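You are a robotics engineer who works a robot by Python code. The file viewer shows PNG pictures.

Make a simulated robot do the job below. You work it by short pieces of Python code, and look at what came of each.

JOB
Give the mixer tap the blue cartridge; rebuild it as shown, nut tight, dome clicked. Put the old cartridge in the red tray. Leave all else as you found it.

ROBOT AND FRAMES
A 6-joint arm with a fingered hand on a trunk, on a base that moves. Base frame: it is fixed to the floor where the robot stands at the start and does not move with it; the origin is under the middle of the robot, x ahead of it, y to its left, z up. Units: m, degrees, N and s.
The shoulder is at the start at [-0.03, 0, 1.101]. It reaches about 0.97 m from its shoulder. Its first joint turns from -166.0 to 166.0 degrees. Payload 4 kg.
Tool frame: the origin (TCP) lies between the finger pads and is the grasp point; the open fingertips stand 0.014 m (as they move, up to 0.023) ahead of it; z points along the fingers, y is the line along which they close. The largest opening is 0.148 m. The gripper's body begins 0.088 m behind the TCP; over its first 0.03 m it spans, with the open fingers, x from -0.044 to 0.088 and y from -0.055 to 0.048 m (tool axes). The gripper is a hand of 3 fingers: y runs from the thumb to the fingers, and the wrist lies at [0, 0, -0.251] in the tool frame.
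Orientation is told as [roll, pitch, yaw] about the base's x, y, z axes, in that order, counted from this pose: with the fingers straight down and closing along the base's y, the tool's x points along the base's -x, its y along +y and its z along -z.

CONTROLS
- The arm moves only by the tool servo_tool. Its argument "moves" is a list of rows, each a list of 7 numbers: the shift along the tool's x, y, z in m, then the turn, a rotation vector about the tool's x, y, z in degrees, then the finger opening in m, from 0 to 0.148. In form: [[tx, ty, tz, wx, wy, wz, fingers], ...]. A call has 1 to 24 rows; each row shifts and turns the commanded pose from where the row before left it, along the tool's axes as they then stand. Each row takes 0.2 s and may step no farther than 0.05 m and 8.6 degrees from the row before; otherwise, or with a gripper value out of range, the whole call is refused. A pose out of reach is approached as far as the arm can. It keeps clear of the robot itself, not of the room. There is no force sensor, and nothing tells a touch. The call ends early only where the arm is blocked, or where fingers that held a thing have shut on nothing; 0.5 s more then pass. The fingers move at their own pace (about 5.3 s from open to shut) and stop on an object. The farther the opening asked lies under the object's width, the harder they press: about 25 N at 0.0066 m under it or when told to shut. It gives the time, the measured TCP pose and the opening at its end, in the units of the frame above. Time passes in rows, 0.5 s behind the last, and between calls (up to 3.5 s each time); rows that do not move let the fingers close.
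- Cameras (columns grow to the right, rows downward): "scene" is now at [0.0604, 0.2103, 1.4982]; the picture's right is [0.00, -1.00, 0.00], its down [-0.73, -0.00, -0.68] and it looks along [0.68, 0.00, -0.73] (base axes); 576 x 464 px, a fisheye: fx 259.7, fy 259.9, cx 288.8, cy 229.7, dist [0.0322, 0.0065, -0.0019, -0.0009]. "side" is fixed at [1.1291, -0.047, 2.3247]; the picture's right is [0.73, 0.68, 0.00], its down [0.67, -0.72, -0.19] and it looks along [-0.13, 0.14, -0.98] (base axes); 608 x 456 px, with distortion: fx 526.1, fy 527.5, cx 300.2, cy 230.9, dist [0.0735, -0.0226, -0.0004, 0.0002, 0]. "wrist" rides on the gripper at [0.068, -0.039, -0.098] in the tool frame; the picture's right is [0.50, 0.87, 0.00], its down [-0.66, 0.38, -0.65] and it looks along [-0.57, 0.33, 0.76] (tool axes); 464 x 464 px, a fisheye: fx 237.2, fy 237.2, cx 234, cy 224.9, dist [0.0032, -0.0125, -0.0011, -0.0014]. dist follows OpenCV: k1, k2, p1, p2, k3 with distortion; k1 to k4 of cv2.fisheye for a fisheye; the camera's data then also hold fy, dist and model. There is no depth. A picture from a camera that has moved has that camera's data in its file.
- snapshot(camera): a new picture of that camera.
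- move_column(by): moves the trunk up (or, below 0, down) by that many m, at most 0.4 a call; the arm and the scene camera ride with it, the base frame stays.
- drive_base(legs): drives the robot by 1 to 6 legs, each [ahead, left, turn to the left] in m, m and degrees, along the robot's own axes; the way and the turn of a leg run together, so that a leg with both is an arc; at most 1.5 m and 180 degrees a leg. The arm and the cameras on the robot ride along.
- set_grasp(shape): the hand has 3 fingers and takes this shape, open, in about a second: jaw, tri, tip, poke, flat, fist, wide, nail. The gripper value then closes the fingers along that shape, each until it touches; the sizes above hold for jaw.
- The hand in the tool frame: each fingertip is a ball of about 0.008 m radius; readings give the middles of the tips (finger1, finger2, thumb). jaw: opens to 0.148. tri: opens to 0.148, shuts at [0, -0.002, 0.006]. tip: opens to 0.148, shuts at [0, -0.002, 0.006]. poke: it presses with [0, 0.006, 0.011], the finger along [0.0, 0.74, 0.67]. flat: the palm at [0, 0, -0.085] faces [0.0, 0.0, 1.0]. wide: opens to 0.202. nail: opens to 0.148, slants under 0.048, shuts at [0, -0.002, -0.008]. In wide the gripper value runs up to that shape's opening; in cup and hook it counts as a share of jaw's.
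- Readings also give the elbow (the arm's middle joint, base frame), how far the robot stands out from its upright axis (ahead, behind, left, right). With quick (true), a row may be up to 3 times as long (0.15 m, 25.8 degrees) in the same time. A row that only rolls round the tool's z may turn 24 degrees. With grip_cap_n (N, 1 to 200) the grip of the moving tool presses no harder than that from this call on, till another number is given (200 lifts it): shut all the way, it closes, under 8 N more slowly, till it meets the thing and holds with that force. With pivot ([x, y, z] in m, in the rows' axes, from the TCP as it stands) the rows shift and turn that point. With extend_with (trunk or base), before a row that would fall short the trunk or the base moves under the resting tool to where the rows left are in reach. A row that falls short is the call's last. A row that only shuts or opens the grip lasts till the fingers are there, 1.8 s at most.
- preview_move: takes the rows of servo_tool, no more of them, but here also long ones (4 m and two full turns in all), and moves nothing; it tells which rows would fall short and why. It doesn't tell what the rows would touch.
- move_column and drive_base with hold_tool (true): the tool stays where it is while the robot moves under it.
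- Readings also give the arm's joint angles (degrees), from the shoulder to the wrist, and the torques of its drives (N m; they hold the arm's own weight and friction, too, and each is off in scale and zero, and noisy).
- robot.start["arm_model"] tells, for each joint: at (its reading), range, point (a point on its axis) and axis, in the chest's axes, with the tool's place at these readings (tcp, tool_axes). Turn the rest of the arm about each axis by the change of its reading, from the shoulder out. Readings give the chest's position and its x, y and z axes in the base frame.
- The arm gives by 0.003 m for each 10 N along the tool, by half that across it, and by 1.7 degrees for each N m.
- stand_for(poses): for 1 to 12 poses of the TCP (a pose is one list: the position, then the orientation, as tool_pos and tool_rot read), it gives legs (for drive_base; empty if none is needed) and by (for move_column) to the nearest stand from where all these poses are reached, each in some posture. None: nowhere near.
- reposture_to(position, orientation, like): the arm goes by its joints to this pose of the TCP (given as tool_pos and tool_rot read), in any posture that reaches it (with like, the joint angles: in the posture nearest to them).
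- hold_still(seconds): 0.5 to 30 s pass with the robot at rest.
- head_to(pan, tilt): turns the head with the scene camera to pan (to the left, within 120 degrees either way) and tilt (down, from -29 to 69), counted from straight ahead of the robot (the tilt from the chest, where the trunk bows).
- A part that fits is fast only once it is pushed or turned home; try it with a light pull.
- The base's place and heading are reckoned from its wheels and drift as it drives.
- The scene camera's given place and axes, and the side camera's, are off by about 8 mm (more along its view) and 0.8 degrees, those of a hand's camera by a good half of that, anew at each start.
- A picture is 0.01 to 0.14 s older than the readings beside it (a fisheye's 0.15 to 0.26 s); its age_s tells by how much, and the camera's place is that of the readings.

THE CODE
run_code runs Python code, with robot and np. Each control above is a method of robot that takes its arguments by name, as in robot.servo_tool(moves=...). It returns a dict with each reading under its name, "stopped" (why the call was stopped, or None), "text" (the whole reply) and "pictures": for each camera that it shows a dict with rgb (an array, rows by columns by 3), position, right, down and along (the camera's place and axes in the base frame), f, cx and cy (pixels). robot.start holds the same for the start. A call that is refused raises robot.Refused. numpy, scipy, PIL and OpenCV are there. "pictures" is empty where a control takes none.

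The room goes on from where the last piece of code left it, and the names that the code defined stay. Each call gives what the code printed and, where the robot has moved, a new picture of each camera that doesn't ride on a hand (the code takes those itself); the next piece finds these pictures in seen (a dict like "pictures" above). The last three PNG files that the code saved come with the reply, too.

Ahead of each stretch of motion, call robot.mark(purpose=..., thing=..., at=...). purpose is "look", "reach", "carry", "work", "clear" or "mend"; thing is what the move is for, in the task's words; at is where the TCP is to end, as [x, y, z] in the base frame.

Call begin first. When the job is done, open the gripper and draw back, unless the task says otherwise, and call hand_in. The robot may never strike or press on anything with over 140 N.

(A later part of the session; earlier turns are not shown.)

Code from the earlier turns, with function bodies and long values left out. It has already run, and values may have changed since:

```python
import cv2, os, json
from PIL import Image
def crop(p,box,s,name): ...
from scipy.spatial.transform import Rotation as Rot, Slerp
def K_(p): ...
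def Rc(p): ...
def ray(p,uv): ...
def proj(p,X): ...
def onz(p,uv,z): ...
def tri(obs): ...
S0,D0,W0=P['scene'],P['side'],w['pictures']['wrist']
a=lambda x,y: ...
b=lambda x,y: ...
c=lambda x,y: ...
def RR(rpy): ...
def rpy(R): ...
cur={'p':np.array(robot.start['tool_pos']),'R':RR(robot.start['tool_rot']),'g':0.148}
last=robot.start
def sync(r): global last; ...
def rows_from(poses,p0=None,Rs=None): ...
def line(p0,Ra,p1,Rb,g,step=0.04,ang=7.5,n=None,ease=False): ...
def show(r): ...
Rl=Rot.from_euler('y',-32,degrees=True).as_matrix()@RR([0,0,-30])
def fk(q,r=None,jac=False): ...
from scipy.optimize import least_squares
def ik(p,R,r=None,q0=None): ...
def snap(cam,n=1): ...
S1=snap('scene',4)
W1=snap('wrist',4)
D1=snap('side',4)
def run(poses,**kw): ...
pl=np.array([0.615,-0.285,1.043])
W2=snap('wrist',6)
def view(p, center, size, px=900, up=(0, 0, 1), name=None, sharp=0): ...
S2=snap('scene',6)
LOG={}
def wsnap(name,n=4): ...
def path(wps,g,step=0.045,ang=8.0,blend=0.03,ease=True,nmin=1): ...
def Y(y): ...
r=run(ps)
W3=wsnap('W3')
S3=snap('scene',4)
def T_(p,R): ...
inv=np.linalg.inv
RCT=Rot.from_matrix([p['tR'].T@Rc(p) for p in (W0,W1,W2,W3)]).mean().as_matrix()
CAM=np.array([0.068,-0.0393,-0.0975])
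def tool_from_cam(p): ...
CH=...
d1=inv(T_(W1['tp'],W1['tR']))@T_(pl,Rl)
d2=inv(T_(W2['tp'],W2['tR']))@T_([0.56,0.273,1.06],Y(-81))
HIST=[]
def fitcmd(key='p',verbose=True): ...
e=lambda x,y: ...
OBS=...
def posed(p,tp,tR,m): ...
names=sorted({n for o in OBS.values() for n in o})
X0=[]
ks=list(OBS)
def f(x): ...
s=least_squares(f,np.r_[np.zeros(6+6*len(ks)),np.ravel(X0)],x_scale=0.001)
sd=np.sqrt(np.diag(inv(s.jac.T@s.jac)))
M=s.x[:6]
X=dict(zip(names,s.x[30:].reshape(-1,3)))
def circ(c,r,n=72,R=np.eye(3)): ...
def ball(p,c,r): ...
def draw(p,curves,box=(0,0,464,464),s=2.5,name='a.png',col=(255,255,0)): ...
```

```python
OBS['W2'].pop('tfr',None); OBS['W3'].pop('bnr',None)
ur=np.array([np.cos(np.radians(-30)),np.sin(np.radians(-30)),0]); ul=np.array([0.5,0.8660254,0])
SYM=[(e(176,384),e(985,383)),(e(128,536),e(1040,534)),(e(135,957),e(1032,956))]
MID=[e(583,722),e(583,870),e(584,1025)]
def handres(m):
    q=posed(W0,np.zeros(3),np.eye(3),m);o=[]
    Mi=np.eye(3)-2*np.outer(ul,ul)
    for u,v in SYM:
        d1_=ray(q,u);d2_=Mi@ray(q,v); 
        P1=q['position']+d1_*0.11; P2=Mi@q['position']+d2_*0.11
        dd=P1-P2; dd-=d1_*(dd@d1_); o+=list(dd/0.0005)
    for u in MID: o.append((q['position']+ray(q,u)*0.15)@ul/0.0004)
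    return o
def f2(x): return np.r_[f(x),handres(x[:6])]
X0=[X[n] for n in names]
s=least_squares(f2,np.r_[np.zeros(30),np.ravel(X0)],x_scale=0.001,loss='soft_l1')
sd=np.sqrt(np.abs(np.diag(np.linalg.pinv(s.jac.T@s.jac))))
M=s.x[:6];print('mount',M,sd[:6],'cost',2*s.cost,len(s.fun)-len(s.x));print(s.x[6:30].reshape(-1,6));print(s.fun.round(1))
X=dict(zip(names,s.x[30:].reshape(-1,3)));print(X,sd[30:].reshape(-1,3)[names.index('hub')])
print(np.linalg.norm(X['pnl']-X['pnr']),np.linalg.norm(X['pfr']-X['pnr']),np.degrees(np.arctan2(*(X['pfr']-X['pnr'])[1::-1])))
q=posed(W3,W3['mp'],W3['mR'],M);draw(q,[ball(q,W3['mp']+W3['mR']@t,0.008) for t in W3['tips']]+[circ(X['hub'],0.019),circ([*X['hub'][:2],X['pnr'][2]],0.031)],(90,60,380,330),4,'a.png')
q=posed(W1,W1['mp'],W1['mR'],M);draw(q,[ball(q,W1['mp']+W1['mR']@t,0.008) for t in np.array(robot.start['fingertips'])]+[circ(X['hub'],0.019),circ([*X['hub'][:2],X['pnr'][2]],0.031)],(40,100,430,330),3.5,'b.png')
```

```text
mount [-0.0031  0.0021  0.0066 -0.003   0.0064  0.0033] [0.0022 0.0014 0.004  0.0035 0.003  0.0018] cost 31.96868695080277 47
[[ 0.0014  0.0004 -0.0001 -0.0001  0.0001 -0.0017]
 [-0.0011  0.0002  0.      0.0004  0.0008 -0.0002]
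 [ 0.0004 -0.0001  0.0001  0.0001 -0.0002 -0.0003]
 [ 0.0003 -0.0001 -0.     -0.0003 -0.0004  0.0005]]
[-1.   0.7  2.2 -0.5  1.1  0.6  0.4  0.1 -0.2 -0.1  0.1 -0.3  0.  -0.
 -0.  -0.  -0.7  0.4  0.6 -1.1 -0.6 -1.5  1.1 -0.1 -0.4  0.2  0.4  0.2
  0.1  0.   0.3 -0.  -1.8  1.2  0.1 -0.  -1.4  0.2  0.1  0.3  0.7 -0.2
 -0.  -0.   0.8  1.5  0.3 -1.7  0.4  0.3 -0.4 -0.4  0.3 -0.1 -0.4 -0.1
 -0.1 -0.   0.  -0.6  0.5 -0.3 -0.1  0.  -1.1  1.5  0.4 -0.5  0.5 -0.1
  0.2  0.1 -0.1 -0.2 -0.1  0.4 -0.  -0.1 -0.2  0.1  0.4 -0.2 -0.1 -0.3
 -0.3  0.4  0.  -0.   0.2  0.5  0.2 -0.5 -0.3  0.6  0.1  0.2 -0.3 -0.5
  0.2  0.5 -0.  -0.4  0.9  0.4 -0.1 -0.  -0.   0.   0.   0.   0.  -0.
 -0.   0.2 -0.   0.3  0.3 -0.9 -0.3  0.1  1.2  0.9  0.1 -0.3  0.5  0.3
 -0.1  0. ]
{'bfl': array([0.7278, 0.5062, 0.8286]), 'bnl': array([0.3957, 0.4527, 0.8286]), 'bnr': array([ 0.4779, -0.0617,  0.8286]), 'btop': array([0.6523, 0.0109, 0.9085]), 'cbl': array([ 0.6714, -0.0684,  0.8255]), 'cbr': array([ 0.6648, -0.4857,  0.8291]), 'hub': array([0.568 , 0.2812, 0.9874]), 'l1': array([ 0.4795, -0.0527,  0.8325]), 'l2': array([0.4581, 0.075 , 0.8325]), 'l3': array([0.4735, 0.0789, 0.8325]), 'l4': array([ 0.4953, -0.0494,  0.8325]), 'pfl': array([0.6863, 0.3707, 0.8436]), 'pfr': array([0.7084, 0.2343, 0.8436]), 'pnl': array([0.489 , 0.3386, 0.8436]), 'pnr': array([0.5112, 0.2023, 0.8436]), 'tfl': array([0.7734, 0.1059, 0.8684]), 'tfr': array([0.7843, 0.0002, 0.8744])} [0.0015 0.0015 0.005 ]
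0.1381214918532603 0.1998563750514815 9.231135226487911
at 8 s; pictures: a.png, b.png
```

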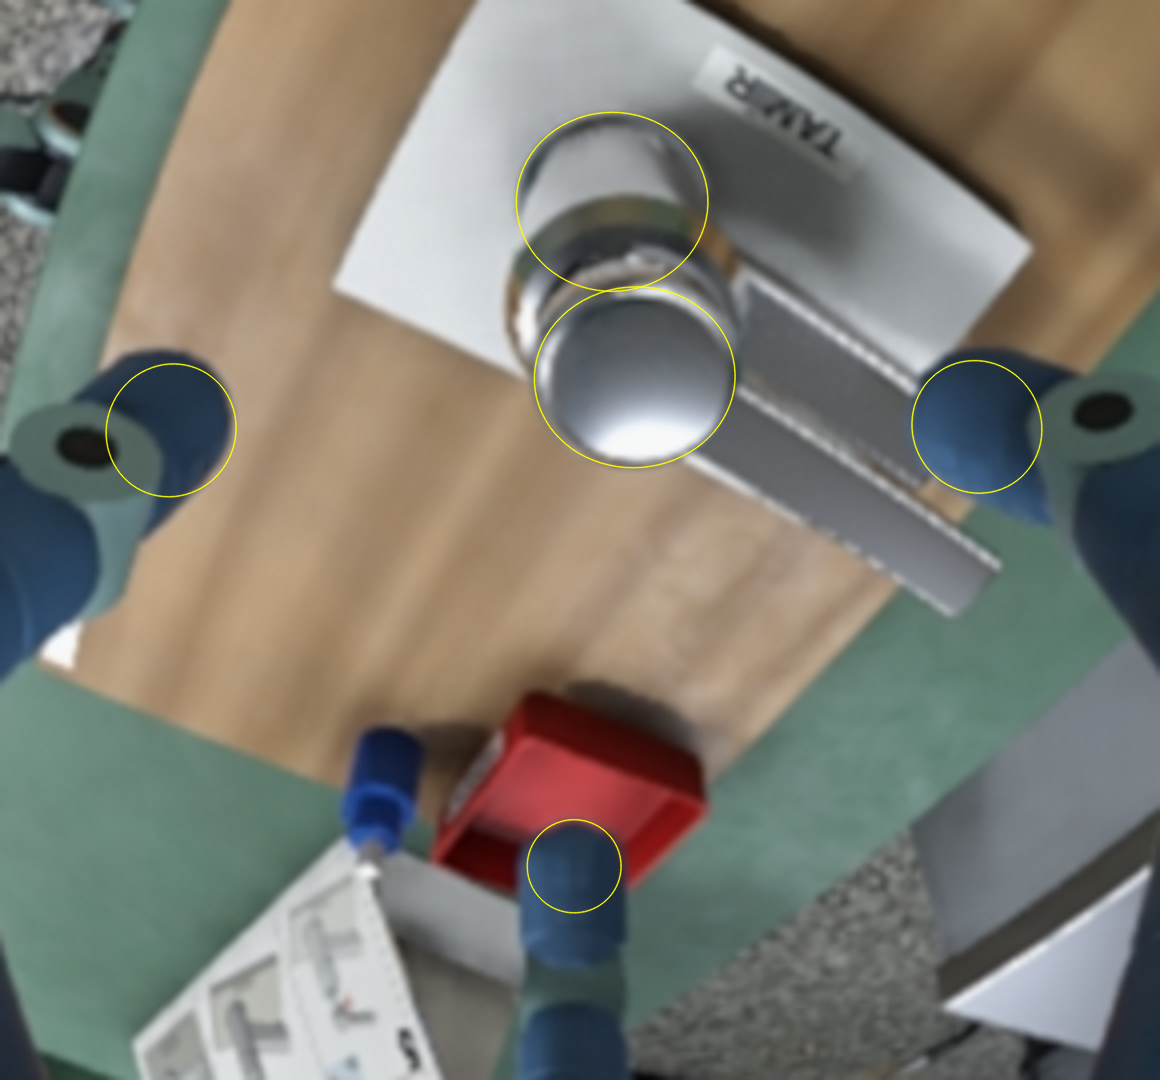

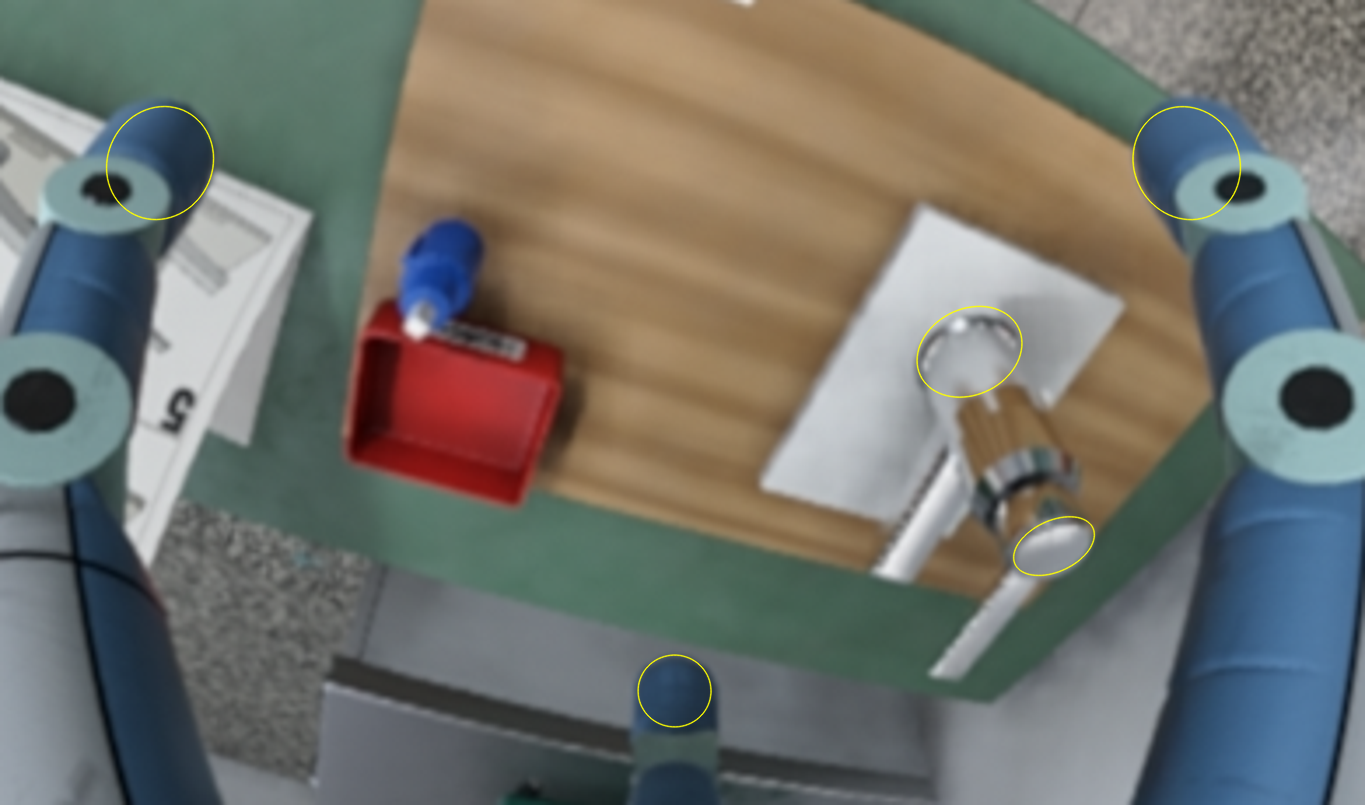

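```python
DT=d1@d2
def est(r,name=None,n=3):
    """best pose estimate from reading, camera data and joint angles"""
    global last
    last=r; p=snap('wrist',n)
    p['tp']=np.array(r['tool_pos']);p['tR']=RR(r['tool_rot']);p['tips']=np.array(r['fingertips']);p['q']=np.array(r['joint angles']);p['tau']=np.array(r['joint torques']);p['r']=r
    pc,Rc_=tool_from_cam(p);pf,Rf=fk(p['q'],CH)
    p['pc'],p['pf']=pc,pf
    p['mp']=(pc+p['tp']+pf*2)/4;p['mR']=Rot.from_matrix([Rc_,p['tR'],Rf]).mean().as_matrix()
    cur['p']=p['mp'].copy();cur['R']=p['mR'].copy()
    LOG[name or 'W%d'%len(LOG)]=p
    return p
def run(poses,name=None,free=True,**kw):
    global DT,W,Q
    rows=rows_from(poses); d=inv(T_(cur['p'],cur['R']))@T_(*poses[-1][:2])
    r=robot.servo_tool(moves=rows,**kw); cur['g']=poses[-1][2]; DT=DT@d
    W=est(r,name); Q=posed(W,W['mp'],W['mR'],M)
    HIST.append(dict(dT=DT.copy(),p=(W['tp']+W['pc'])/2,R=W['mR'],pf=W['pf'],free=free))
    print(list(LOG)[-1],'stopped',r['stopped'],'t',r['time_s'],'open',r['opening'],'tips',r['fingertips'],'\n q',r['joint angles'],'tau',r['joint torques'])
    print(' read',W['tp'],'cam',W['pc'],'fk',W['pf'],'rpy',rpy(W['mR']).round(2))
    print(' err mm',((cur['p']-poses[-1][0])*1000).round(1),'deg',Rot.from_matrix(cur['R']@poses[-1][1].T).as_rotvec(degrees=True).round(2))
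    return r
cur['p']=np.array([0.5596,0.273,1.0625]);cur['R']=RR([-0.23,-0.46,-81.33])
AX=np.array([0.568,0.2812])
robot.mark(purpose='reach',thing='tap lever',at=[*AX,0.984])
r=run(path([([*AX,1.025],Y(-81)),([*AX,0.984],Y(-81))],0.058,step=0.018))
draw(Q,[ball(Q,W['mp']+W['mR']@t,0.008) for t in W['tips']]+[circ(X['hub'],0.018),circ([*AX,X['pnr'][2]],0.031)],(110,70,360,320),4.5,'a.png')
S=snap('scene',4);view(S,[*AX,0.96],0.22,800,name='b.png',sharp=0.5)
fitcmd('pf');
```

```text
W4 stopped None t 9.2 open 0.058 tips [[0.0308, 0.0179, 0.006], [-0.0323, 0.0177, 0.0063], [-0.0004, -0.0372, 0.0057]] 
 q [-26.7, 18.8, 0.0, 101.5, -5.0, 51.7, 19.9] tau [-0.83, -15.76, -0.31, -6.09, 0.05, -0.12, -0.02]
 read [0.5701 0.2789 0.9838] cam [0.5696 0.2793 0.9837] fk [0.5694 0.2796 0.9847] rpy [  0.28   0.06 -80.75]
 err mm [ 1.6 -1.8  0.2] deg [ 0.1  -0.27  0.25]
[ 0.4924  0.0512  1.1153  0.2859  0.0963 -0.253 ]
[[ 0.88 -0.66  1.35 -0.33 -0.2  -0.11]
 [-0.31  0.33 -1.46 -0.01 -0.15  0.08]
 [-0.94  1.1  -0.08 -0.57  0.04 -0.21]
 [ 0.37 -0.77  0.19 -0.47 -0.23  0.04]]
at 9 s; pictures: scene, side, a.png, b.png
```

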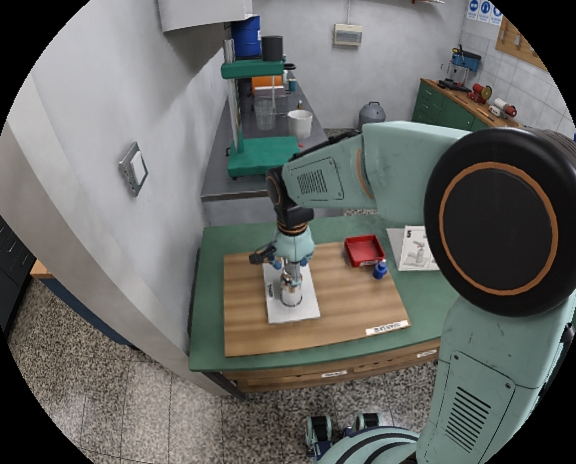

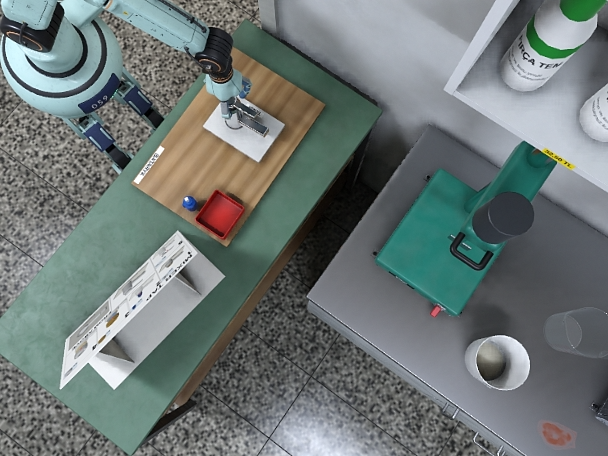

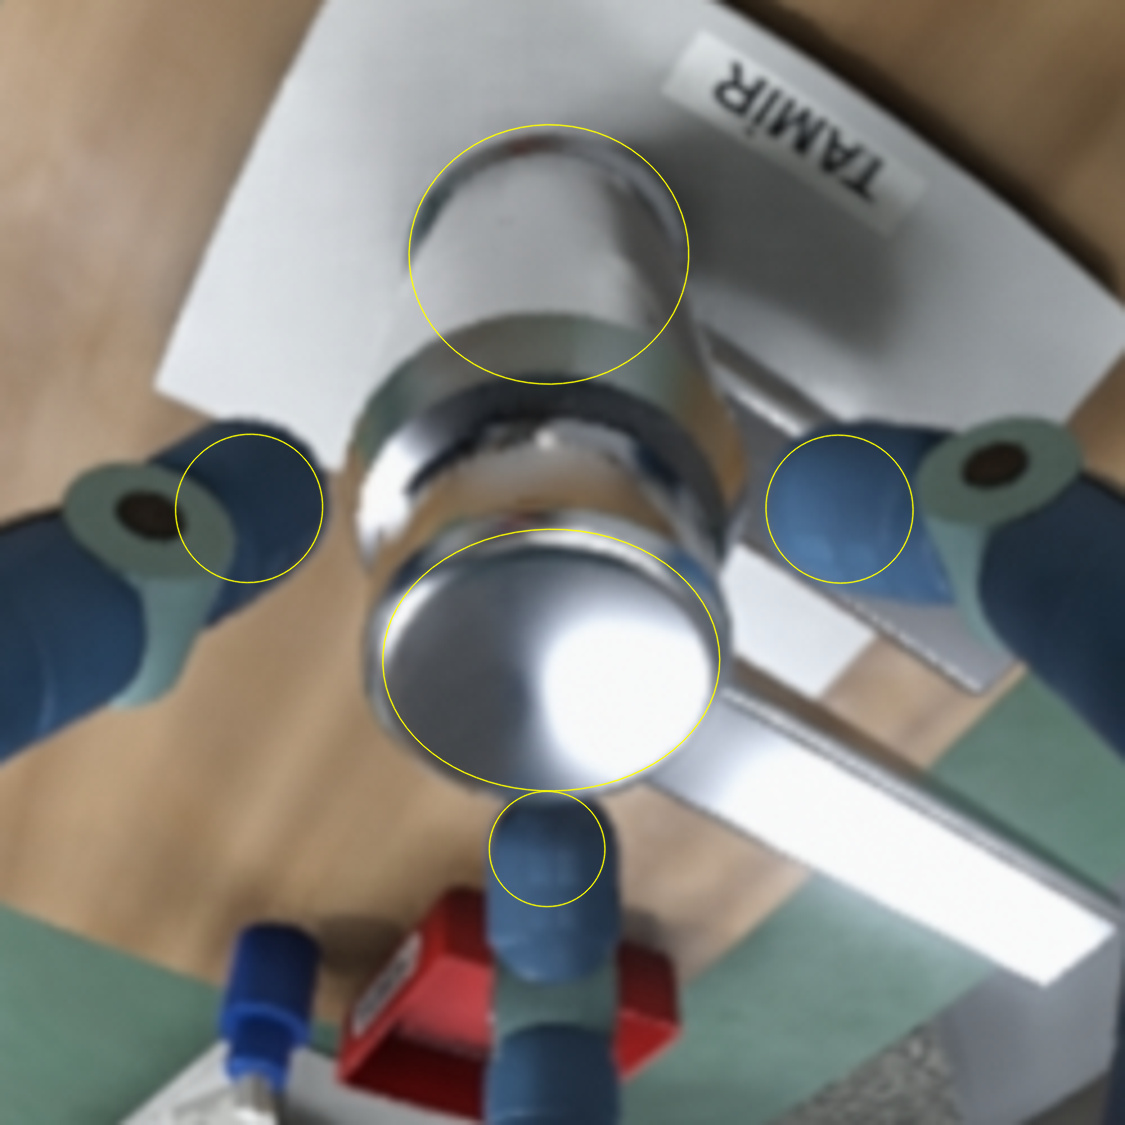

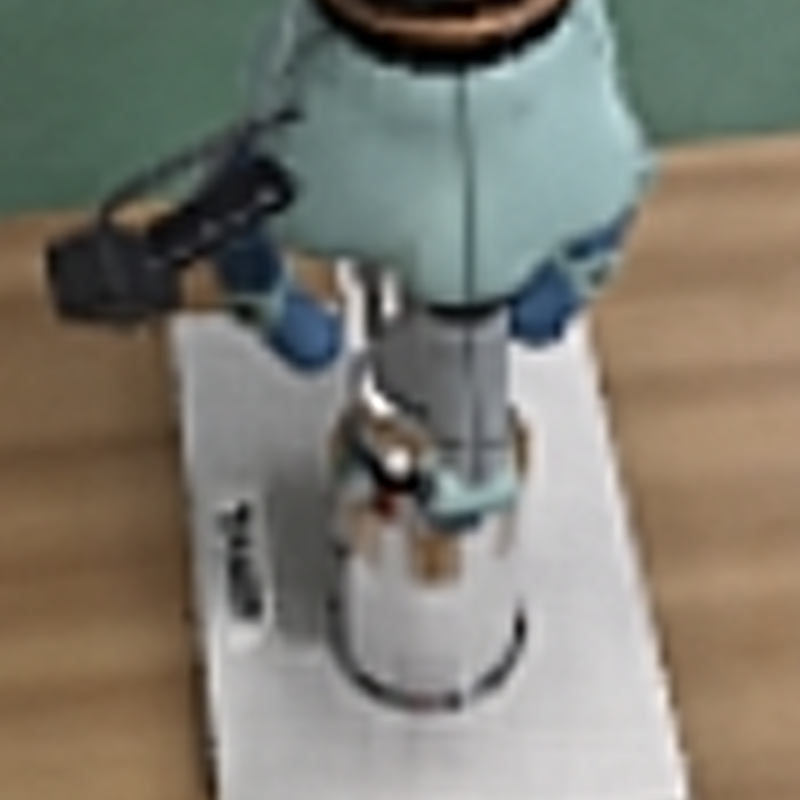

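```python
t=np.array([0.5682,0.2808,0.984])
r=run([(t,Y(-81),0.045),(t,Y(-81),0.028),(t,Y(-81),0.028)])
def tipc(W):
    T=W['mp']+W['tips']@W['mR'].T
    A=2*(T[1:,:2]-T[0,:2]);b_=(T[1:,:2]**2).sum(1)-(T[0,:2]**2).sum();c=np.linalg.solve(A,b_)
    return c,np.linalg.norm(T[0,:2]-c),T[:,2]
print(tipc(W))
def tipsC(): return [ball(Q,W['mp']+W['mR']@t,0.008) for t in W['tips']]
draw(Q,tipsC()+[circ(X['hub'],0.018),circ([*AX,X['pnr'][2]],0.031)],(110,70,360,320),4.5,'a.png')
print(r['text'])
```

```text
W5 stopped None t 10.4 open 0.0404 tips [[0.0205, 0.0121, 0.0044], [-0.0218, 0.0128, 0.0042], [0.0, -0.0249, 0.0051]] 
 q [-26.7, 19.1, 0.0, 101.2, -4.6, 52.2, 20.3] tau [-1.03, -17.41, -0.24, -6.74, -0.05, -0.23, -0.01]
 read [0.5686 0.281  0.9838] cam [0.5686 0.2798 0.9823] fk [0.5683 0.2805 0.9836] rpy [ -0.3    0.23 -81.34]
 err mm [ 0.2 -0.3 -0.7] deg [ 0.18  0.33 -0.34]
(array([0.5683, 0.2796]), np.float64(0.0246719931057104), array([0.9789, 0.979 , 0.9784]))
time_s: 10.4
tool_pos: [0.5686, 0.281, 0.9838]
tool_rot: [-0.3, 0.3, -81.3]
opening: 0.0404
shape: jaw
fingertips: [[0.0205, 0.0121, 0.0044], [-0.0218, 0.0128, 0.0042], [0.0, -0.0249, 0.0051]]
joint angles: [-26.7, 19.1, 0.0, 101.2, -4.6, 52.2, 20.3]
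joint torques: [-1.03, -17.41, -0.24, -6.74, -0.05, -0.23, -0.01]
elbow: [0.3109, 0.1371, 1.4183]
joints allow a turn about the tool's z of: [150.0, -190.0]
trunk travel left (down, up): [-0.253, 0.064]
robot x, y, heading: [0.1519, 0.0695, -0.2]
stands out: [0.479, 0.291, 0.334, 0.26]
chest position: [0.0882, 0.069, 1.1061]
chest axes: [[0.9883, -0.006, -0.1522], [0.006, 1.0, 0.0], [0.1522, -0.0009, 0.9884]]
head pan, tilt: [0.2, 47.0]
at 10 s; pictures: scene, side, a.png
```

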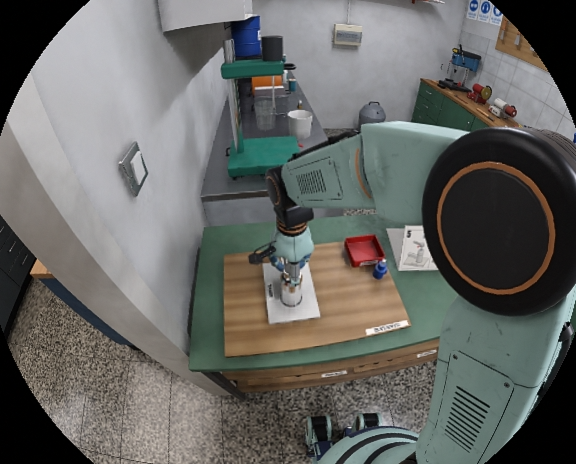

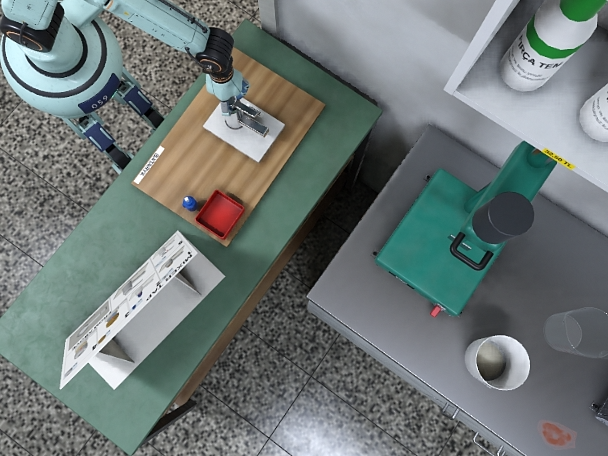

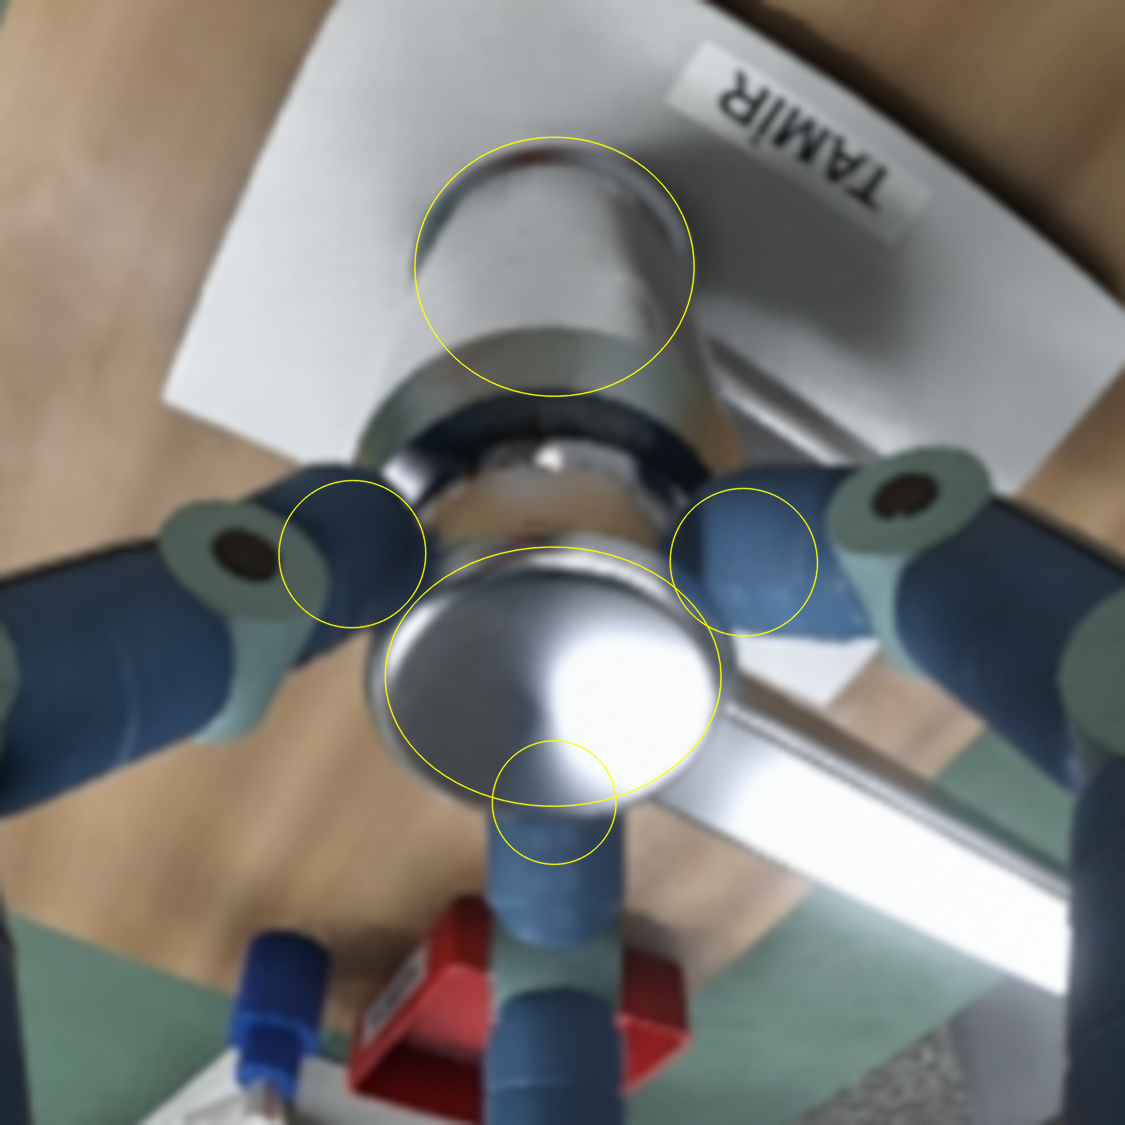

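```python
LEVER_GRASP=dict(p=cur['p'].copy(),R=cur['R'].copy(),DT=DT.copy())
robot.mark(purpose='work',thing='tap lever',at=[0.5683,0.2803,1.022])
r=run([(np.array([0.5683,0.2803,z]),Y(-81.2),0.028) for z in (0.986,0.990,0.995,1.001,1.008,1.016,1.022)])
draw(Q,[circ(X['hub']+[0,0,0.0387],0.02),circ([*AX,X['pnr'][2]],0.031)],(110,40,360,320),4,'a.png')
S=snap('scene',4);view(S,[*AX,0.96],0.22,800,name='b.png',sharp=0.5)
```

```text
W6 stopped None t 12.1 open 0.0399 tips [[0.0205, 0.0121, 0.0044], [-0.0218, 0.0128, 0.0042], [0.0, -0.0249, 0.0051]] 
 q [-27.0, 15.9, 0.0, 99.0, -4.7, 57.1, 19.7] tau [-1.45, -15.86, -0.36, -6.71, -0.1, 0.0, 0.09]
 read [0.5695 0.2795 1.0232] cam [0.5687 0.2794 1.0229] fk [0.5691 0.2794 1.0231] rpy [  0.26   0.04 -80.83]
 err mm [ 0.8 -0.9  1.1] deg [ 0.09 -0.25  0.37]
at 12 s; pictures: scene, side, a.png, b.png
```

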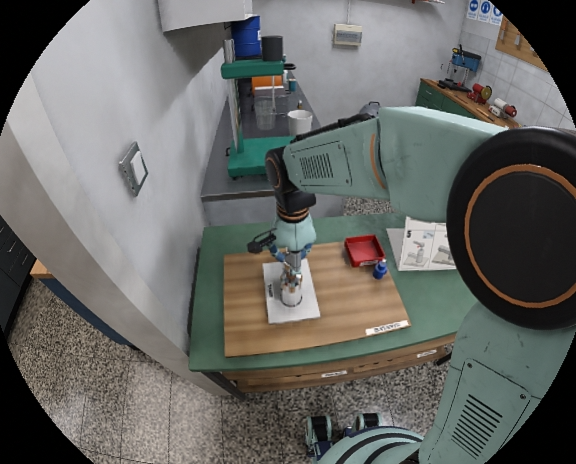

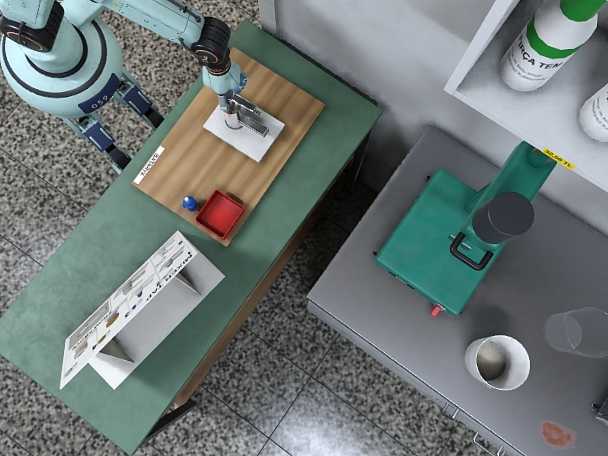

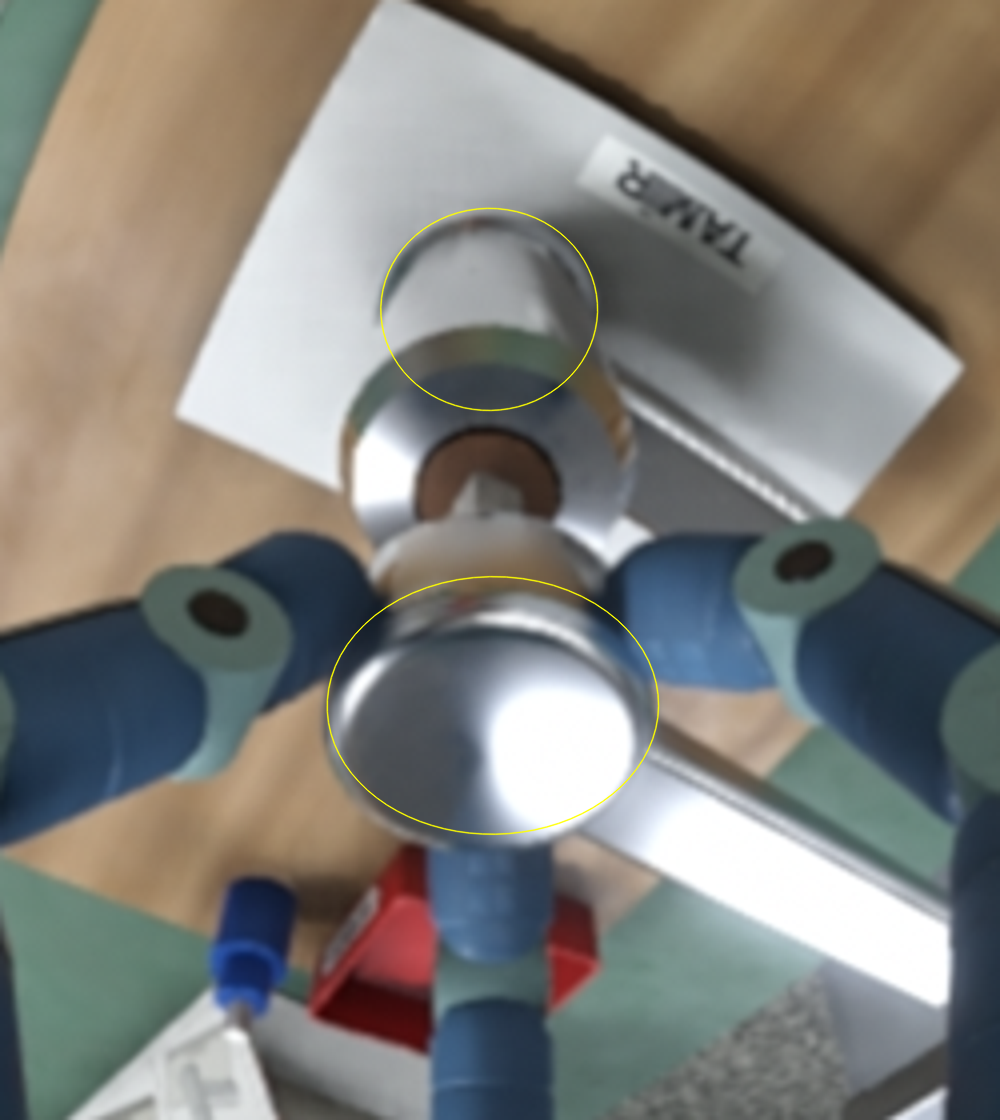

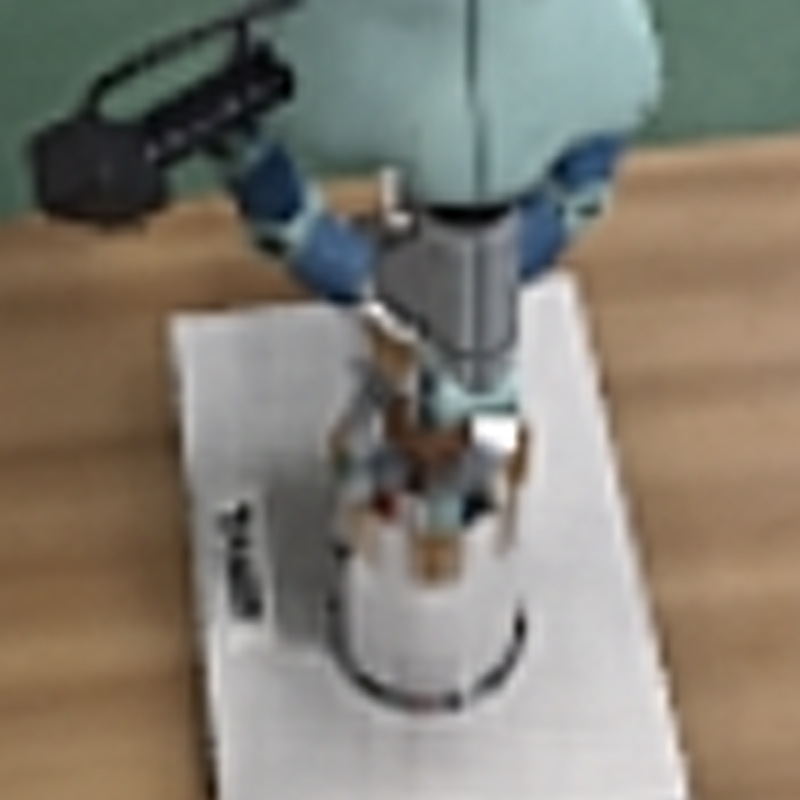

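```python
def px(x,y,box,s): return (box[0]+(x+.5)/s-.5,box[1]+(y+.5)/s-.5)
def zon(q,uv,axis,r,far=False):
    # height where the ray meets the vertical cylinder of radius r round axis
    d=ray(q,uv);o=q['position'][:2]-axis;a_=d[:2]@d[:2];b_=o@d[:2];c_=o@o-r*r;D=b_*b_-a_*c_
    t=(-b_+(1 if far else -1)*np.sqrt(max(D,0)))/a_;return q['position']+d*t
def rad(q,uv,axis):
    d=ray(q,uv);o=q['position'][:2]-axis;t=-(o@d[:2])/(d[:2]@d[:2]);P_=q['position']+d*t;return round(float(np.linalg.norm(P_[:2]-axis)),4),round(float(P_[2]),4)
B=(110,40,360,320)
print('hub bottom',zon(Q,px(488,514,B,4),W['mp'][:2],0.02)-W['mp'],'top far',zon(Q,px(488,850,B,4),W['mp'][:2],0.0185,True)-W['mp'],rad(Q,px(322,720,B,4),W['mp'][:2]),rad(Q,px(657,720,B,4),W['mp'][:2]))
print('dome',rad(Q,px(338,460,B,4),AX),rad(Q,px(637,455,B,4),AX),'hole',rad(Q,px(414,490,B,4),AX),rad(Q,px(563,490,B,4),AX))
print(zon(Q,px(488,427,B,4),AX,0.0125),zon(Q,px(488,366,B,4),AX,0.023),zon(Q,px(488,325,B,4),AX,0.027))
crop(W,(0,0,464,464),2.5,'a.png')
fitcmd('pf');
```

```text
hub bottom [-0.0128  0.0154 -0.0157] top far [ 0.0114 -0.0146  0.0054] (0.0203, 1.03) (0.02, 1.0303)
dome (0.0267, 0.9709) (0.026, 0.969) hole (0.0131, 0.9679) (0.0125, 0.968)
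[0.5598 0.2907 0.9648] [0.5532 0.2988 0.9636] [0.5507 0.3019 0.9527]
[ 0.4927  0.0508  1.1152  0.2388  0.0809 -0.3132]
[[ 0.6  -0.24  1.38 -0.28 -0.18 -0.05]
 [-0.26  0.95 -1.75  0.04 -0.13  0.14]
 [-1.46  1.64  0.11 -0.52  0.05 -0.15]
 [-0.18 -0.16  0.38 -0.43 -0.22  0.1 ]
 [ 0.12 -0.67 -0.49 -0.25  0.12 -0.24]
 [ 1.18 -1.52  0.37 -0.16 -0.14  0.13]]
at 12 s; pictures: a.png
```

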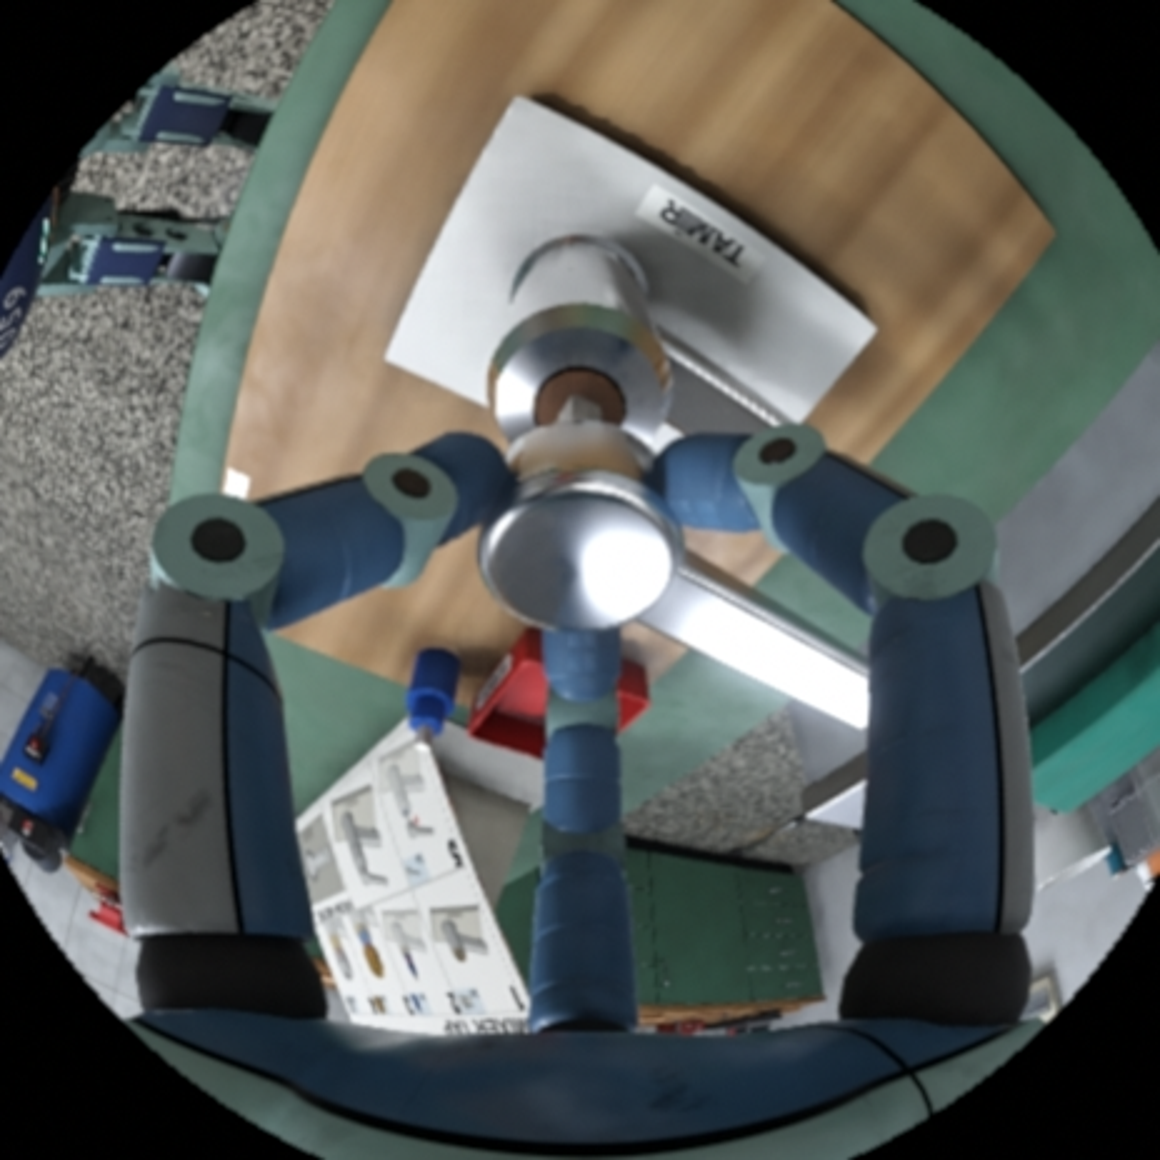

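```python
def smooth(wps,g,step=0.045,ang=8.0,blend=0.03,slow_end=0.5,slow_start=0.5):
    """like path, with rounded corners; wps are (pos, yaw); yaw unwrapped; starts at cur['yaw']"""
    Ps=[np.r_[cur['p'],cur['yaw']]]+[np.r_[np.array(w[0],float),w[1]] for w in wps]
    D=[Ps[0]]
    for i in range(1,len(Ps)-1):
        la=np.linalg.norm((Ps[i]-Ps[i-1])[:3]);lb=np.linalg.norm((Ps[i+1]-Ps[i])[:3])
        bl=blend if np.isscalar(blend) else blend[i-1]
        A=Ps[i]+(Ps[i-1]-Ps[i])*min(.5,bl/max(la,1e-6));Bq=Ps[i]+(Ps[i+1]-Ps[i])*min(.5,bl/max(lb,1e-6))
        D+=[(1-t)**2*A+2*t*(1-t)*Ps[i]+t*t*Bq for t in np.linspace(0,1,9)]
    D=np.array(D+[Ps[-1]]);d=np.diff(D,axis=0)
    cum=np.r_[0,np.cumsum(np.maximum(np.linalg.norm(d[:,:3],axis=1)/step,np.abs(d[:,3])/ang)+1e-9)];T=cum[-1]
    a_=list(np.atleast_1d(slow_start));b_=list(np.atleast_1d(slow_end))
    n=max(0,int(np.ceil(T-sum(a_)-sum(b_))));wts=np.array(a_+[1]*n+b_);ss=np.cumsum(wts)/wts.sum()*T
    out=[]
    for s_ in ss:
        v=np.array([np.interp(s_,cum,D[:,j]) for j in range(4)]);out.append((v[:3],Y(v[3]),g))
    cur['yaw_next']=Ps[-1][3]
    return out
def go(wps,g,name=None,free=True,kw={},**k):
    ps=smooth(wps,g,**k); assert len(ps)<=24,len(ps)
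    r=run(ps,name,free,**kw); cur['yaw']=cur['yaw_next']; return r
cur['yaw']=-81
PL=np.array([0.525,0.02])
print(ik(np.r_[PL,0.848],Y(-141),CH))
robot.mark(purpose='carry',thing='tap lever',at=[*PL,0.848])
r=go([([0.555,0.19,1.03],-101),([*PL,0.90],-141),([*PL,0.858],-141)],0.028,slow_end=[0.6,0.3])
crop(W,(0,0,464,464),2.5,'a.png')
fitcmd('pf');
```

```text
(array([  6.6,  23.7,   0. , 123.2,   2.4,  24.5,  42. ]), np.float64(0.0))
W7 stopped None t 14.5 open 0.0399 tips [[0.0205, 0.0121, 0.0044], [-0.022, 0.0126, 0.0039], [0.0, -0.0249, 0.0051]] 
 q [6.3, 22.1, 0.0, 123.2, 2.1, 26.1, 42.9] tau [0.44, -15.25, 0.16, -3.78, 0.09, -0.12, -0.02]
 read [0.5263 0.0228 0.8592] cam [0.5247 0.0218 0.8587] fk [0.5247 0.0219 0.859 ] rpy [   0.01   -0.14 -141.34]
 err mm [0.1 2.1 1. ] deg [-0.1   0.1  -0.34]
[ 0.4928  0.0508  1.1155  0.2001  0.0162 -0.2963]
[[ 0.44 -0.27  1.12 -0.24 -0.12 -0.07]
 [-0.6   0.93 -2.37  0.07 -0.07  0.12]
 [-1.62  1.62 -0.08 -0.48  0.12 -0.17]
 [-0.42 -0.13  0.19 -0.39 -0.15  0.08]
 [-0.12 -0.64 -0.68 -0.21  0.18 -0.26]
 [ 0.98 -1.52  0.18 -0.12 -0.07  0.11]
 [ 1.34 -0.01  1.65 -0.22  0.03 -0.22]]
at 15 s; pictures: scene, side, a.png
```

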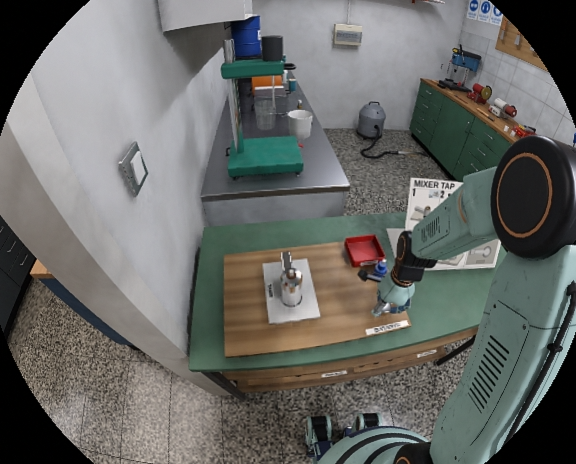

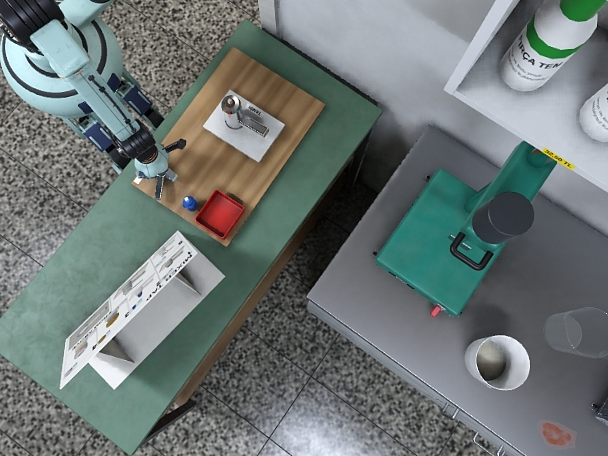

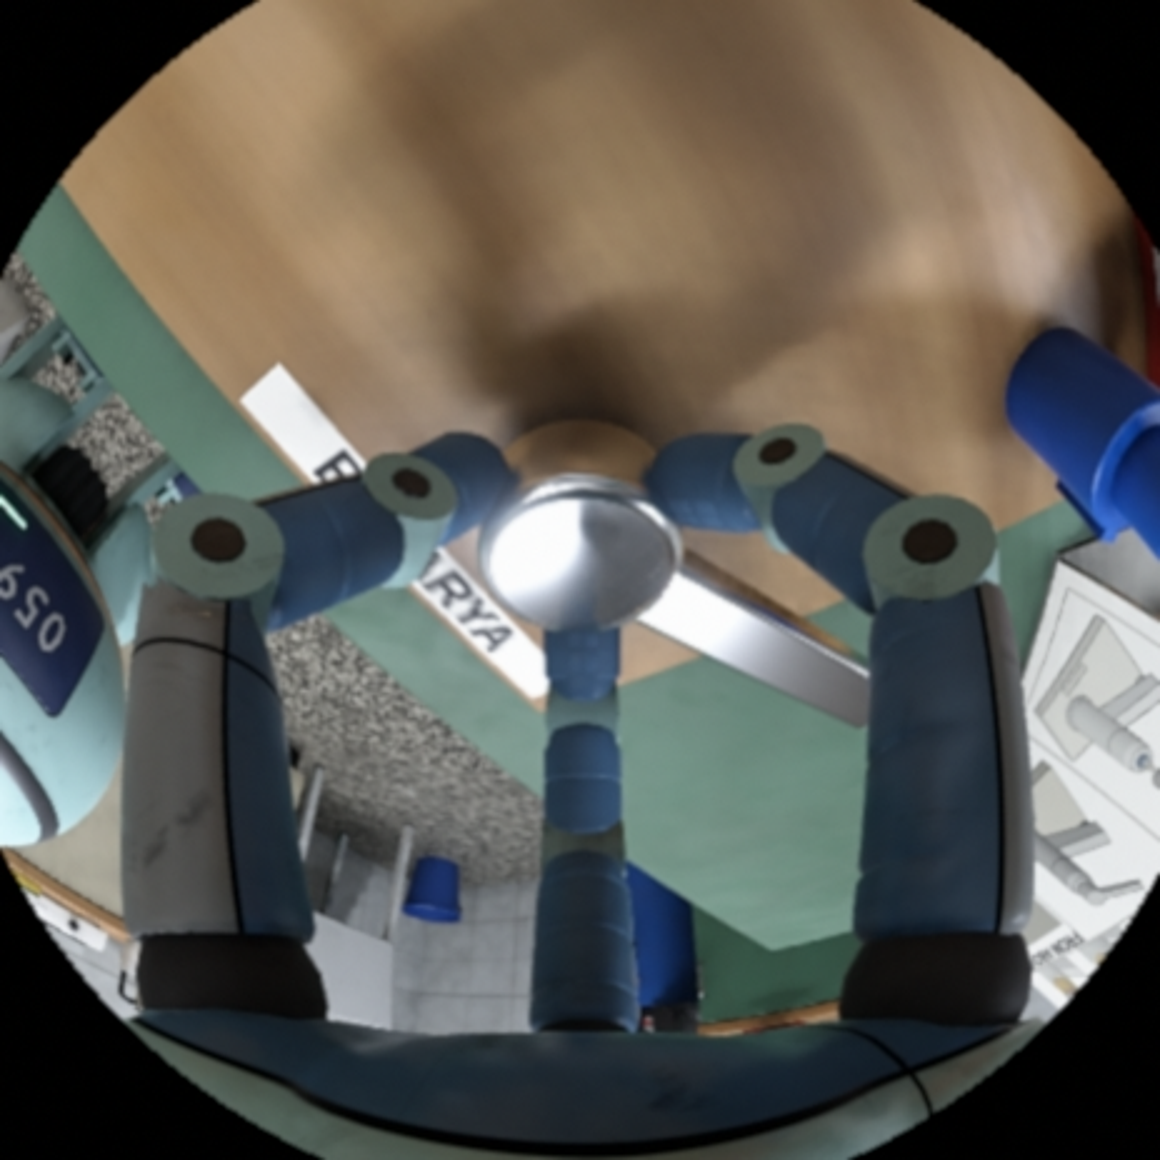

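```python
OBS['W7']={'l2':e(241,400),'l3':e(278,363),'l1':e(537,701),'cbl':e(1057,560)}
OBS['W6']={'pnl':e(517,96),'pnr':e(384,358),'pfl':e(879,329),'bfl':e(1056,234),'l2':e(228,468),'l3':e(251,477)}
B=(110,70,360,320)
OBS['W4']={'pnr':px(153,386,B,4.5)};OBS['W5']={'pnr':px(161,399,B,4.5)}
for k in ('W1','W2','W3'):
    p=LOG[k];pc,Rc_=tool_from_cam(p);pf,Rf=fk(p['q'],CH);p['mp']=(pc+p['tp']+2*pf)/4;p['mR']=Rot.from_matrix([Rc_,p['tR'],Rf]).mean().as_matrix()
def BA(verbose=True):
    global M,X
    names=sorted({n for o in OBS.values() for n in o});ks=list(OBS);X0=[]
    for n in names:
        ob=[(LOG[k],o[n]) for k,o in OBS.items() if n in o]
        X0.append(X[n] if n in X else tri(ob)[0])
    def f(x):
        m=x[:6];o=[*(m[:3]/0.004),*(m[3:]/0.006),(m[2]-0.0062)/0.0007];X=dict(zip(names,x[6+6*len(ks):].reshape(-1,3)))
        for i,k in enumerate(ks):
            d=x[6+6*i:12+6*i];s=[0.004,0.004,0.0008,0.0012,0.0012,0.006] if k=='W0' else [0.0005]*3+[0.001]*3
            o+=list(d/s);p=LOG[k];q=posed(p,p['mp']+d[:3],Rot.from_rotvec(d[3:]).as_matrix()@p['mR'],m)
            ns=list(OBS[k]);o+=list(((np.atleast_2d(proj(q,[X[n] for n in ns]))-[OBS[k][n] for n in ns])/0.5).ravel())
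        for a_,b_ in(('pnr','pnl'),('pnr','pfr'),('pnl','pfl'),('bnr','bnl'),('bnr','bfl'),('l1','l2'),('l1','l3'),('l1','l4')): o.append((X[a_][2]-X[b_][2])/0.0002)
        o+=list((X['pnr']+X['pfl']-X['pnl']-X['pfr'])/0.0002); o.append((X['pnl']-X['pnr'])@(X['pfr']-X['pnr'])/0.2/0.0002)
        return np.r_[o,handres(m)]
    s=least_squares(f,np.r_[M,np.zeros(6*len(ks)),np.ravel(X0)],x_scale=0.001,loss='soft_l1',max_nfev=40)
    sd=np.sqrt(np.abs(np.diag(np.linalg.pinv(s.jac.T@s.jac))))
    M=s.x[:6];X=dict(zip(names,s.x[6+6*len(ks):].reshape(-1,3)))
    print('mount',M,sd[:6],'cost',2*s.cost,len(s.fun)-len(s.x));print(dict(zip(ks,(s.x[6:6+6*len(ks)].reshape(-1,6)*1000).round(1))));print(X)
    print(np.linalg.norm(X['pnl']-X['pnr']),np.linalg.norm(X['pfr']-X['pnr']),np.degrees(np.arctan2(*(X['pfr']-X['pnr'])[1::-1])))
BA()
```

```text
mount [-0.0034  0.0021  0.0064 -0.002   0.0073  0.0032] [0.0007 0.0005 0.0007 0.0027 0.0018 0.0015] cost 53.06655932009461 72
{'W0': array([ 2.2,  0.1,  0. ,  0. , -0. , -2.8]), 'W1': array([-0.4, -0.2,  0.1,  0.1,  0.6, -0.5]), 'W2': array([ 0.2,  0. ,  0.2,  0.2, -0.2, -0.3]), 'W3': array([ 0. , -0.7,  0.3, -0.4, -0.3,  0.1]), 'W7': array([-0.2,  0.2,  0.2,  0.2,  0.1,  0.2]), 'W6': array([ 0.2,  0.1, -1.5, -0. , -0. ,  0.6]), 'W4': array([ 0. ,  0.2, -0.1,  0.1, -0. , -0. ]), 'W5': array([ 0. ,  0.1, -0.1,  0.1, -0. , -0. ])}
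{'bfl': array([0.729 , 0.5046, 0.8301]), 'bnl': array([0.3962, 0.4509, 0.8301]), 'bnr': array([ 0.478 , -0.0619,  0.8301]), 'btop': array([0.652 , 0.0106, 0.9093]), 'cbl': array([ 0.671 , -0.0688,  0.8262]), 'cbr': array([ 0.6648, -0.4866,  0.829 ]), 'hub': array([0.5679, 0.2802, 0.9884]), 'l1': array([ 0.4792, -0.0531,  0.8337]), 'l2': array([0.4585, 0.0748, 0.8337]), 'l3': array([0.4736, 0.0778, 0.8337]), 'l4': array([ 0.4954, -0.0496,  0.8337]), 'pfl': array([0.6859, 0.3698, 0.8458]), 'pfr': array([0.708 , 0.2329, 0.8457]), 'pnl': array([0.4888, 0.3376, 0.8458]), 'pnr': array([0.511 , 0.2009, 0.8457]), 'tfl': array([0.7728, 0.1054, 0.8694]), 'tfr': array([ 0.7849, -0.0001,  0.8742])}
0.13854185123134358 0.19961486112309665 9.242232949791674
at 15 s; pictures: none, as the robot has not moved
```

```python
PL=np.array([0.525,0.021])
r=run([(np.r_[PL,z],Y(-141.2),0.028) for z in (0.853,0.8495,0.8475)],free=False)
crop(W,(60,100,420,330),3.5,'a.png')
print(proj(Q,[X['l2'],X['l3']]))
```

```text
W8 stopped None t 15.4 open 0.0403 tips [[0.0205, 0.0121, 0.0044], [-0.022, 0.0126, 0.0039], [0.0, -0.0249, 0.0051]] 
 q [6.4, 23.3, 0.0, 123.5, 2.0, 24.4, 42.8] tau [0.22, -13.11, -0.37, -2.18, -0.12, -0.06, 0.05]
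 read [0.5228 0.0211 0.8495] cam [0.5228 0.0209 0.8491] fk [0.5239 0.0206 0.8495] rpy [   0.18   -0.05 -141.24]
 err mm [-1.7 -0.2  1.9] deg [-0.17 -0.08 -0.04]
[[ 88.0103 164.5257]
 [103.2368 148.3608]]
at 15 s; pictures: scene, side, a.png
```

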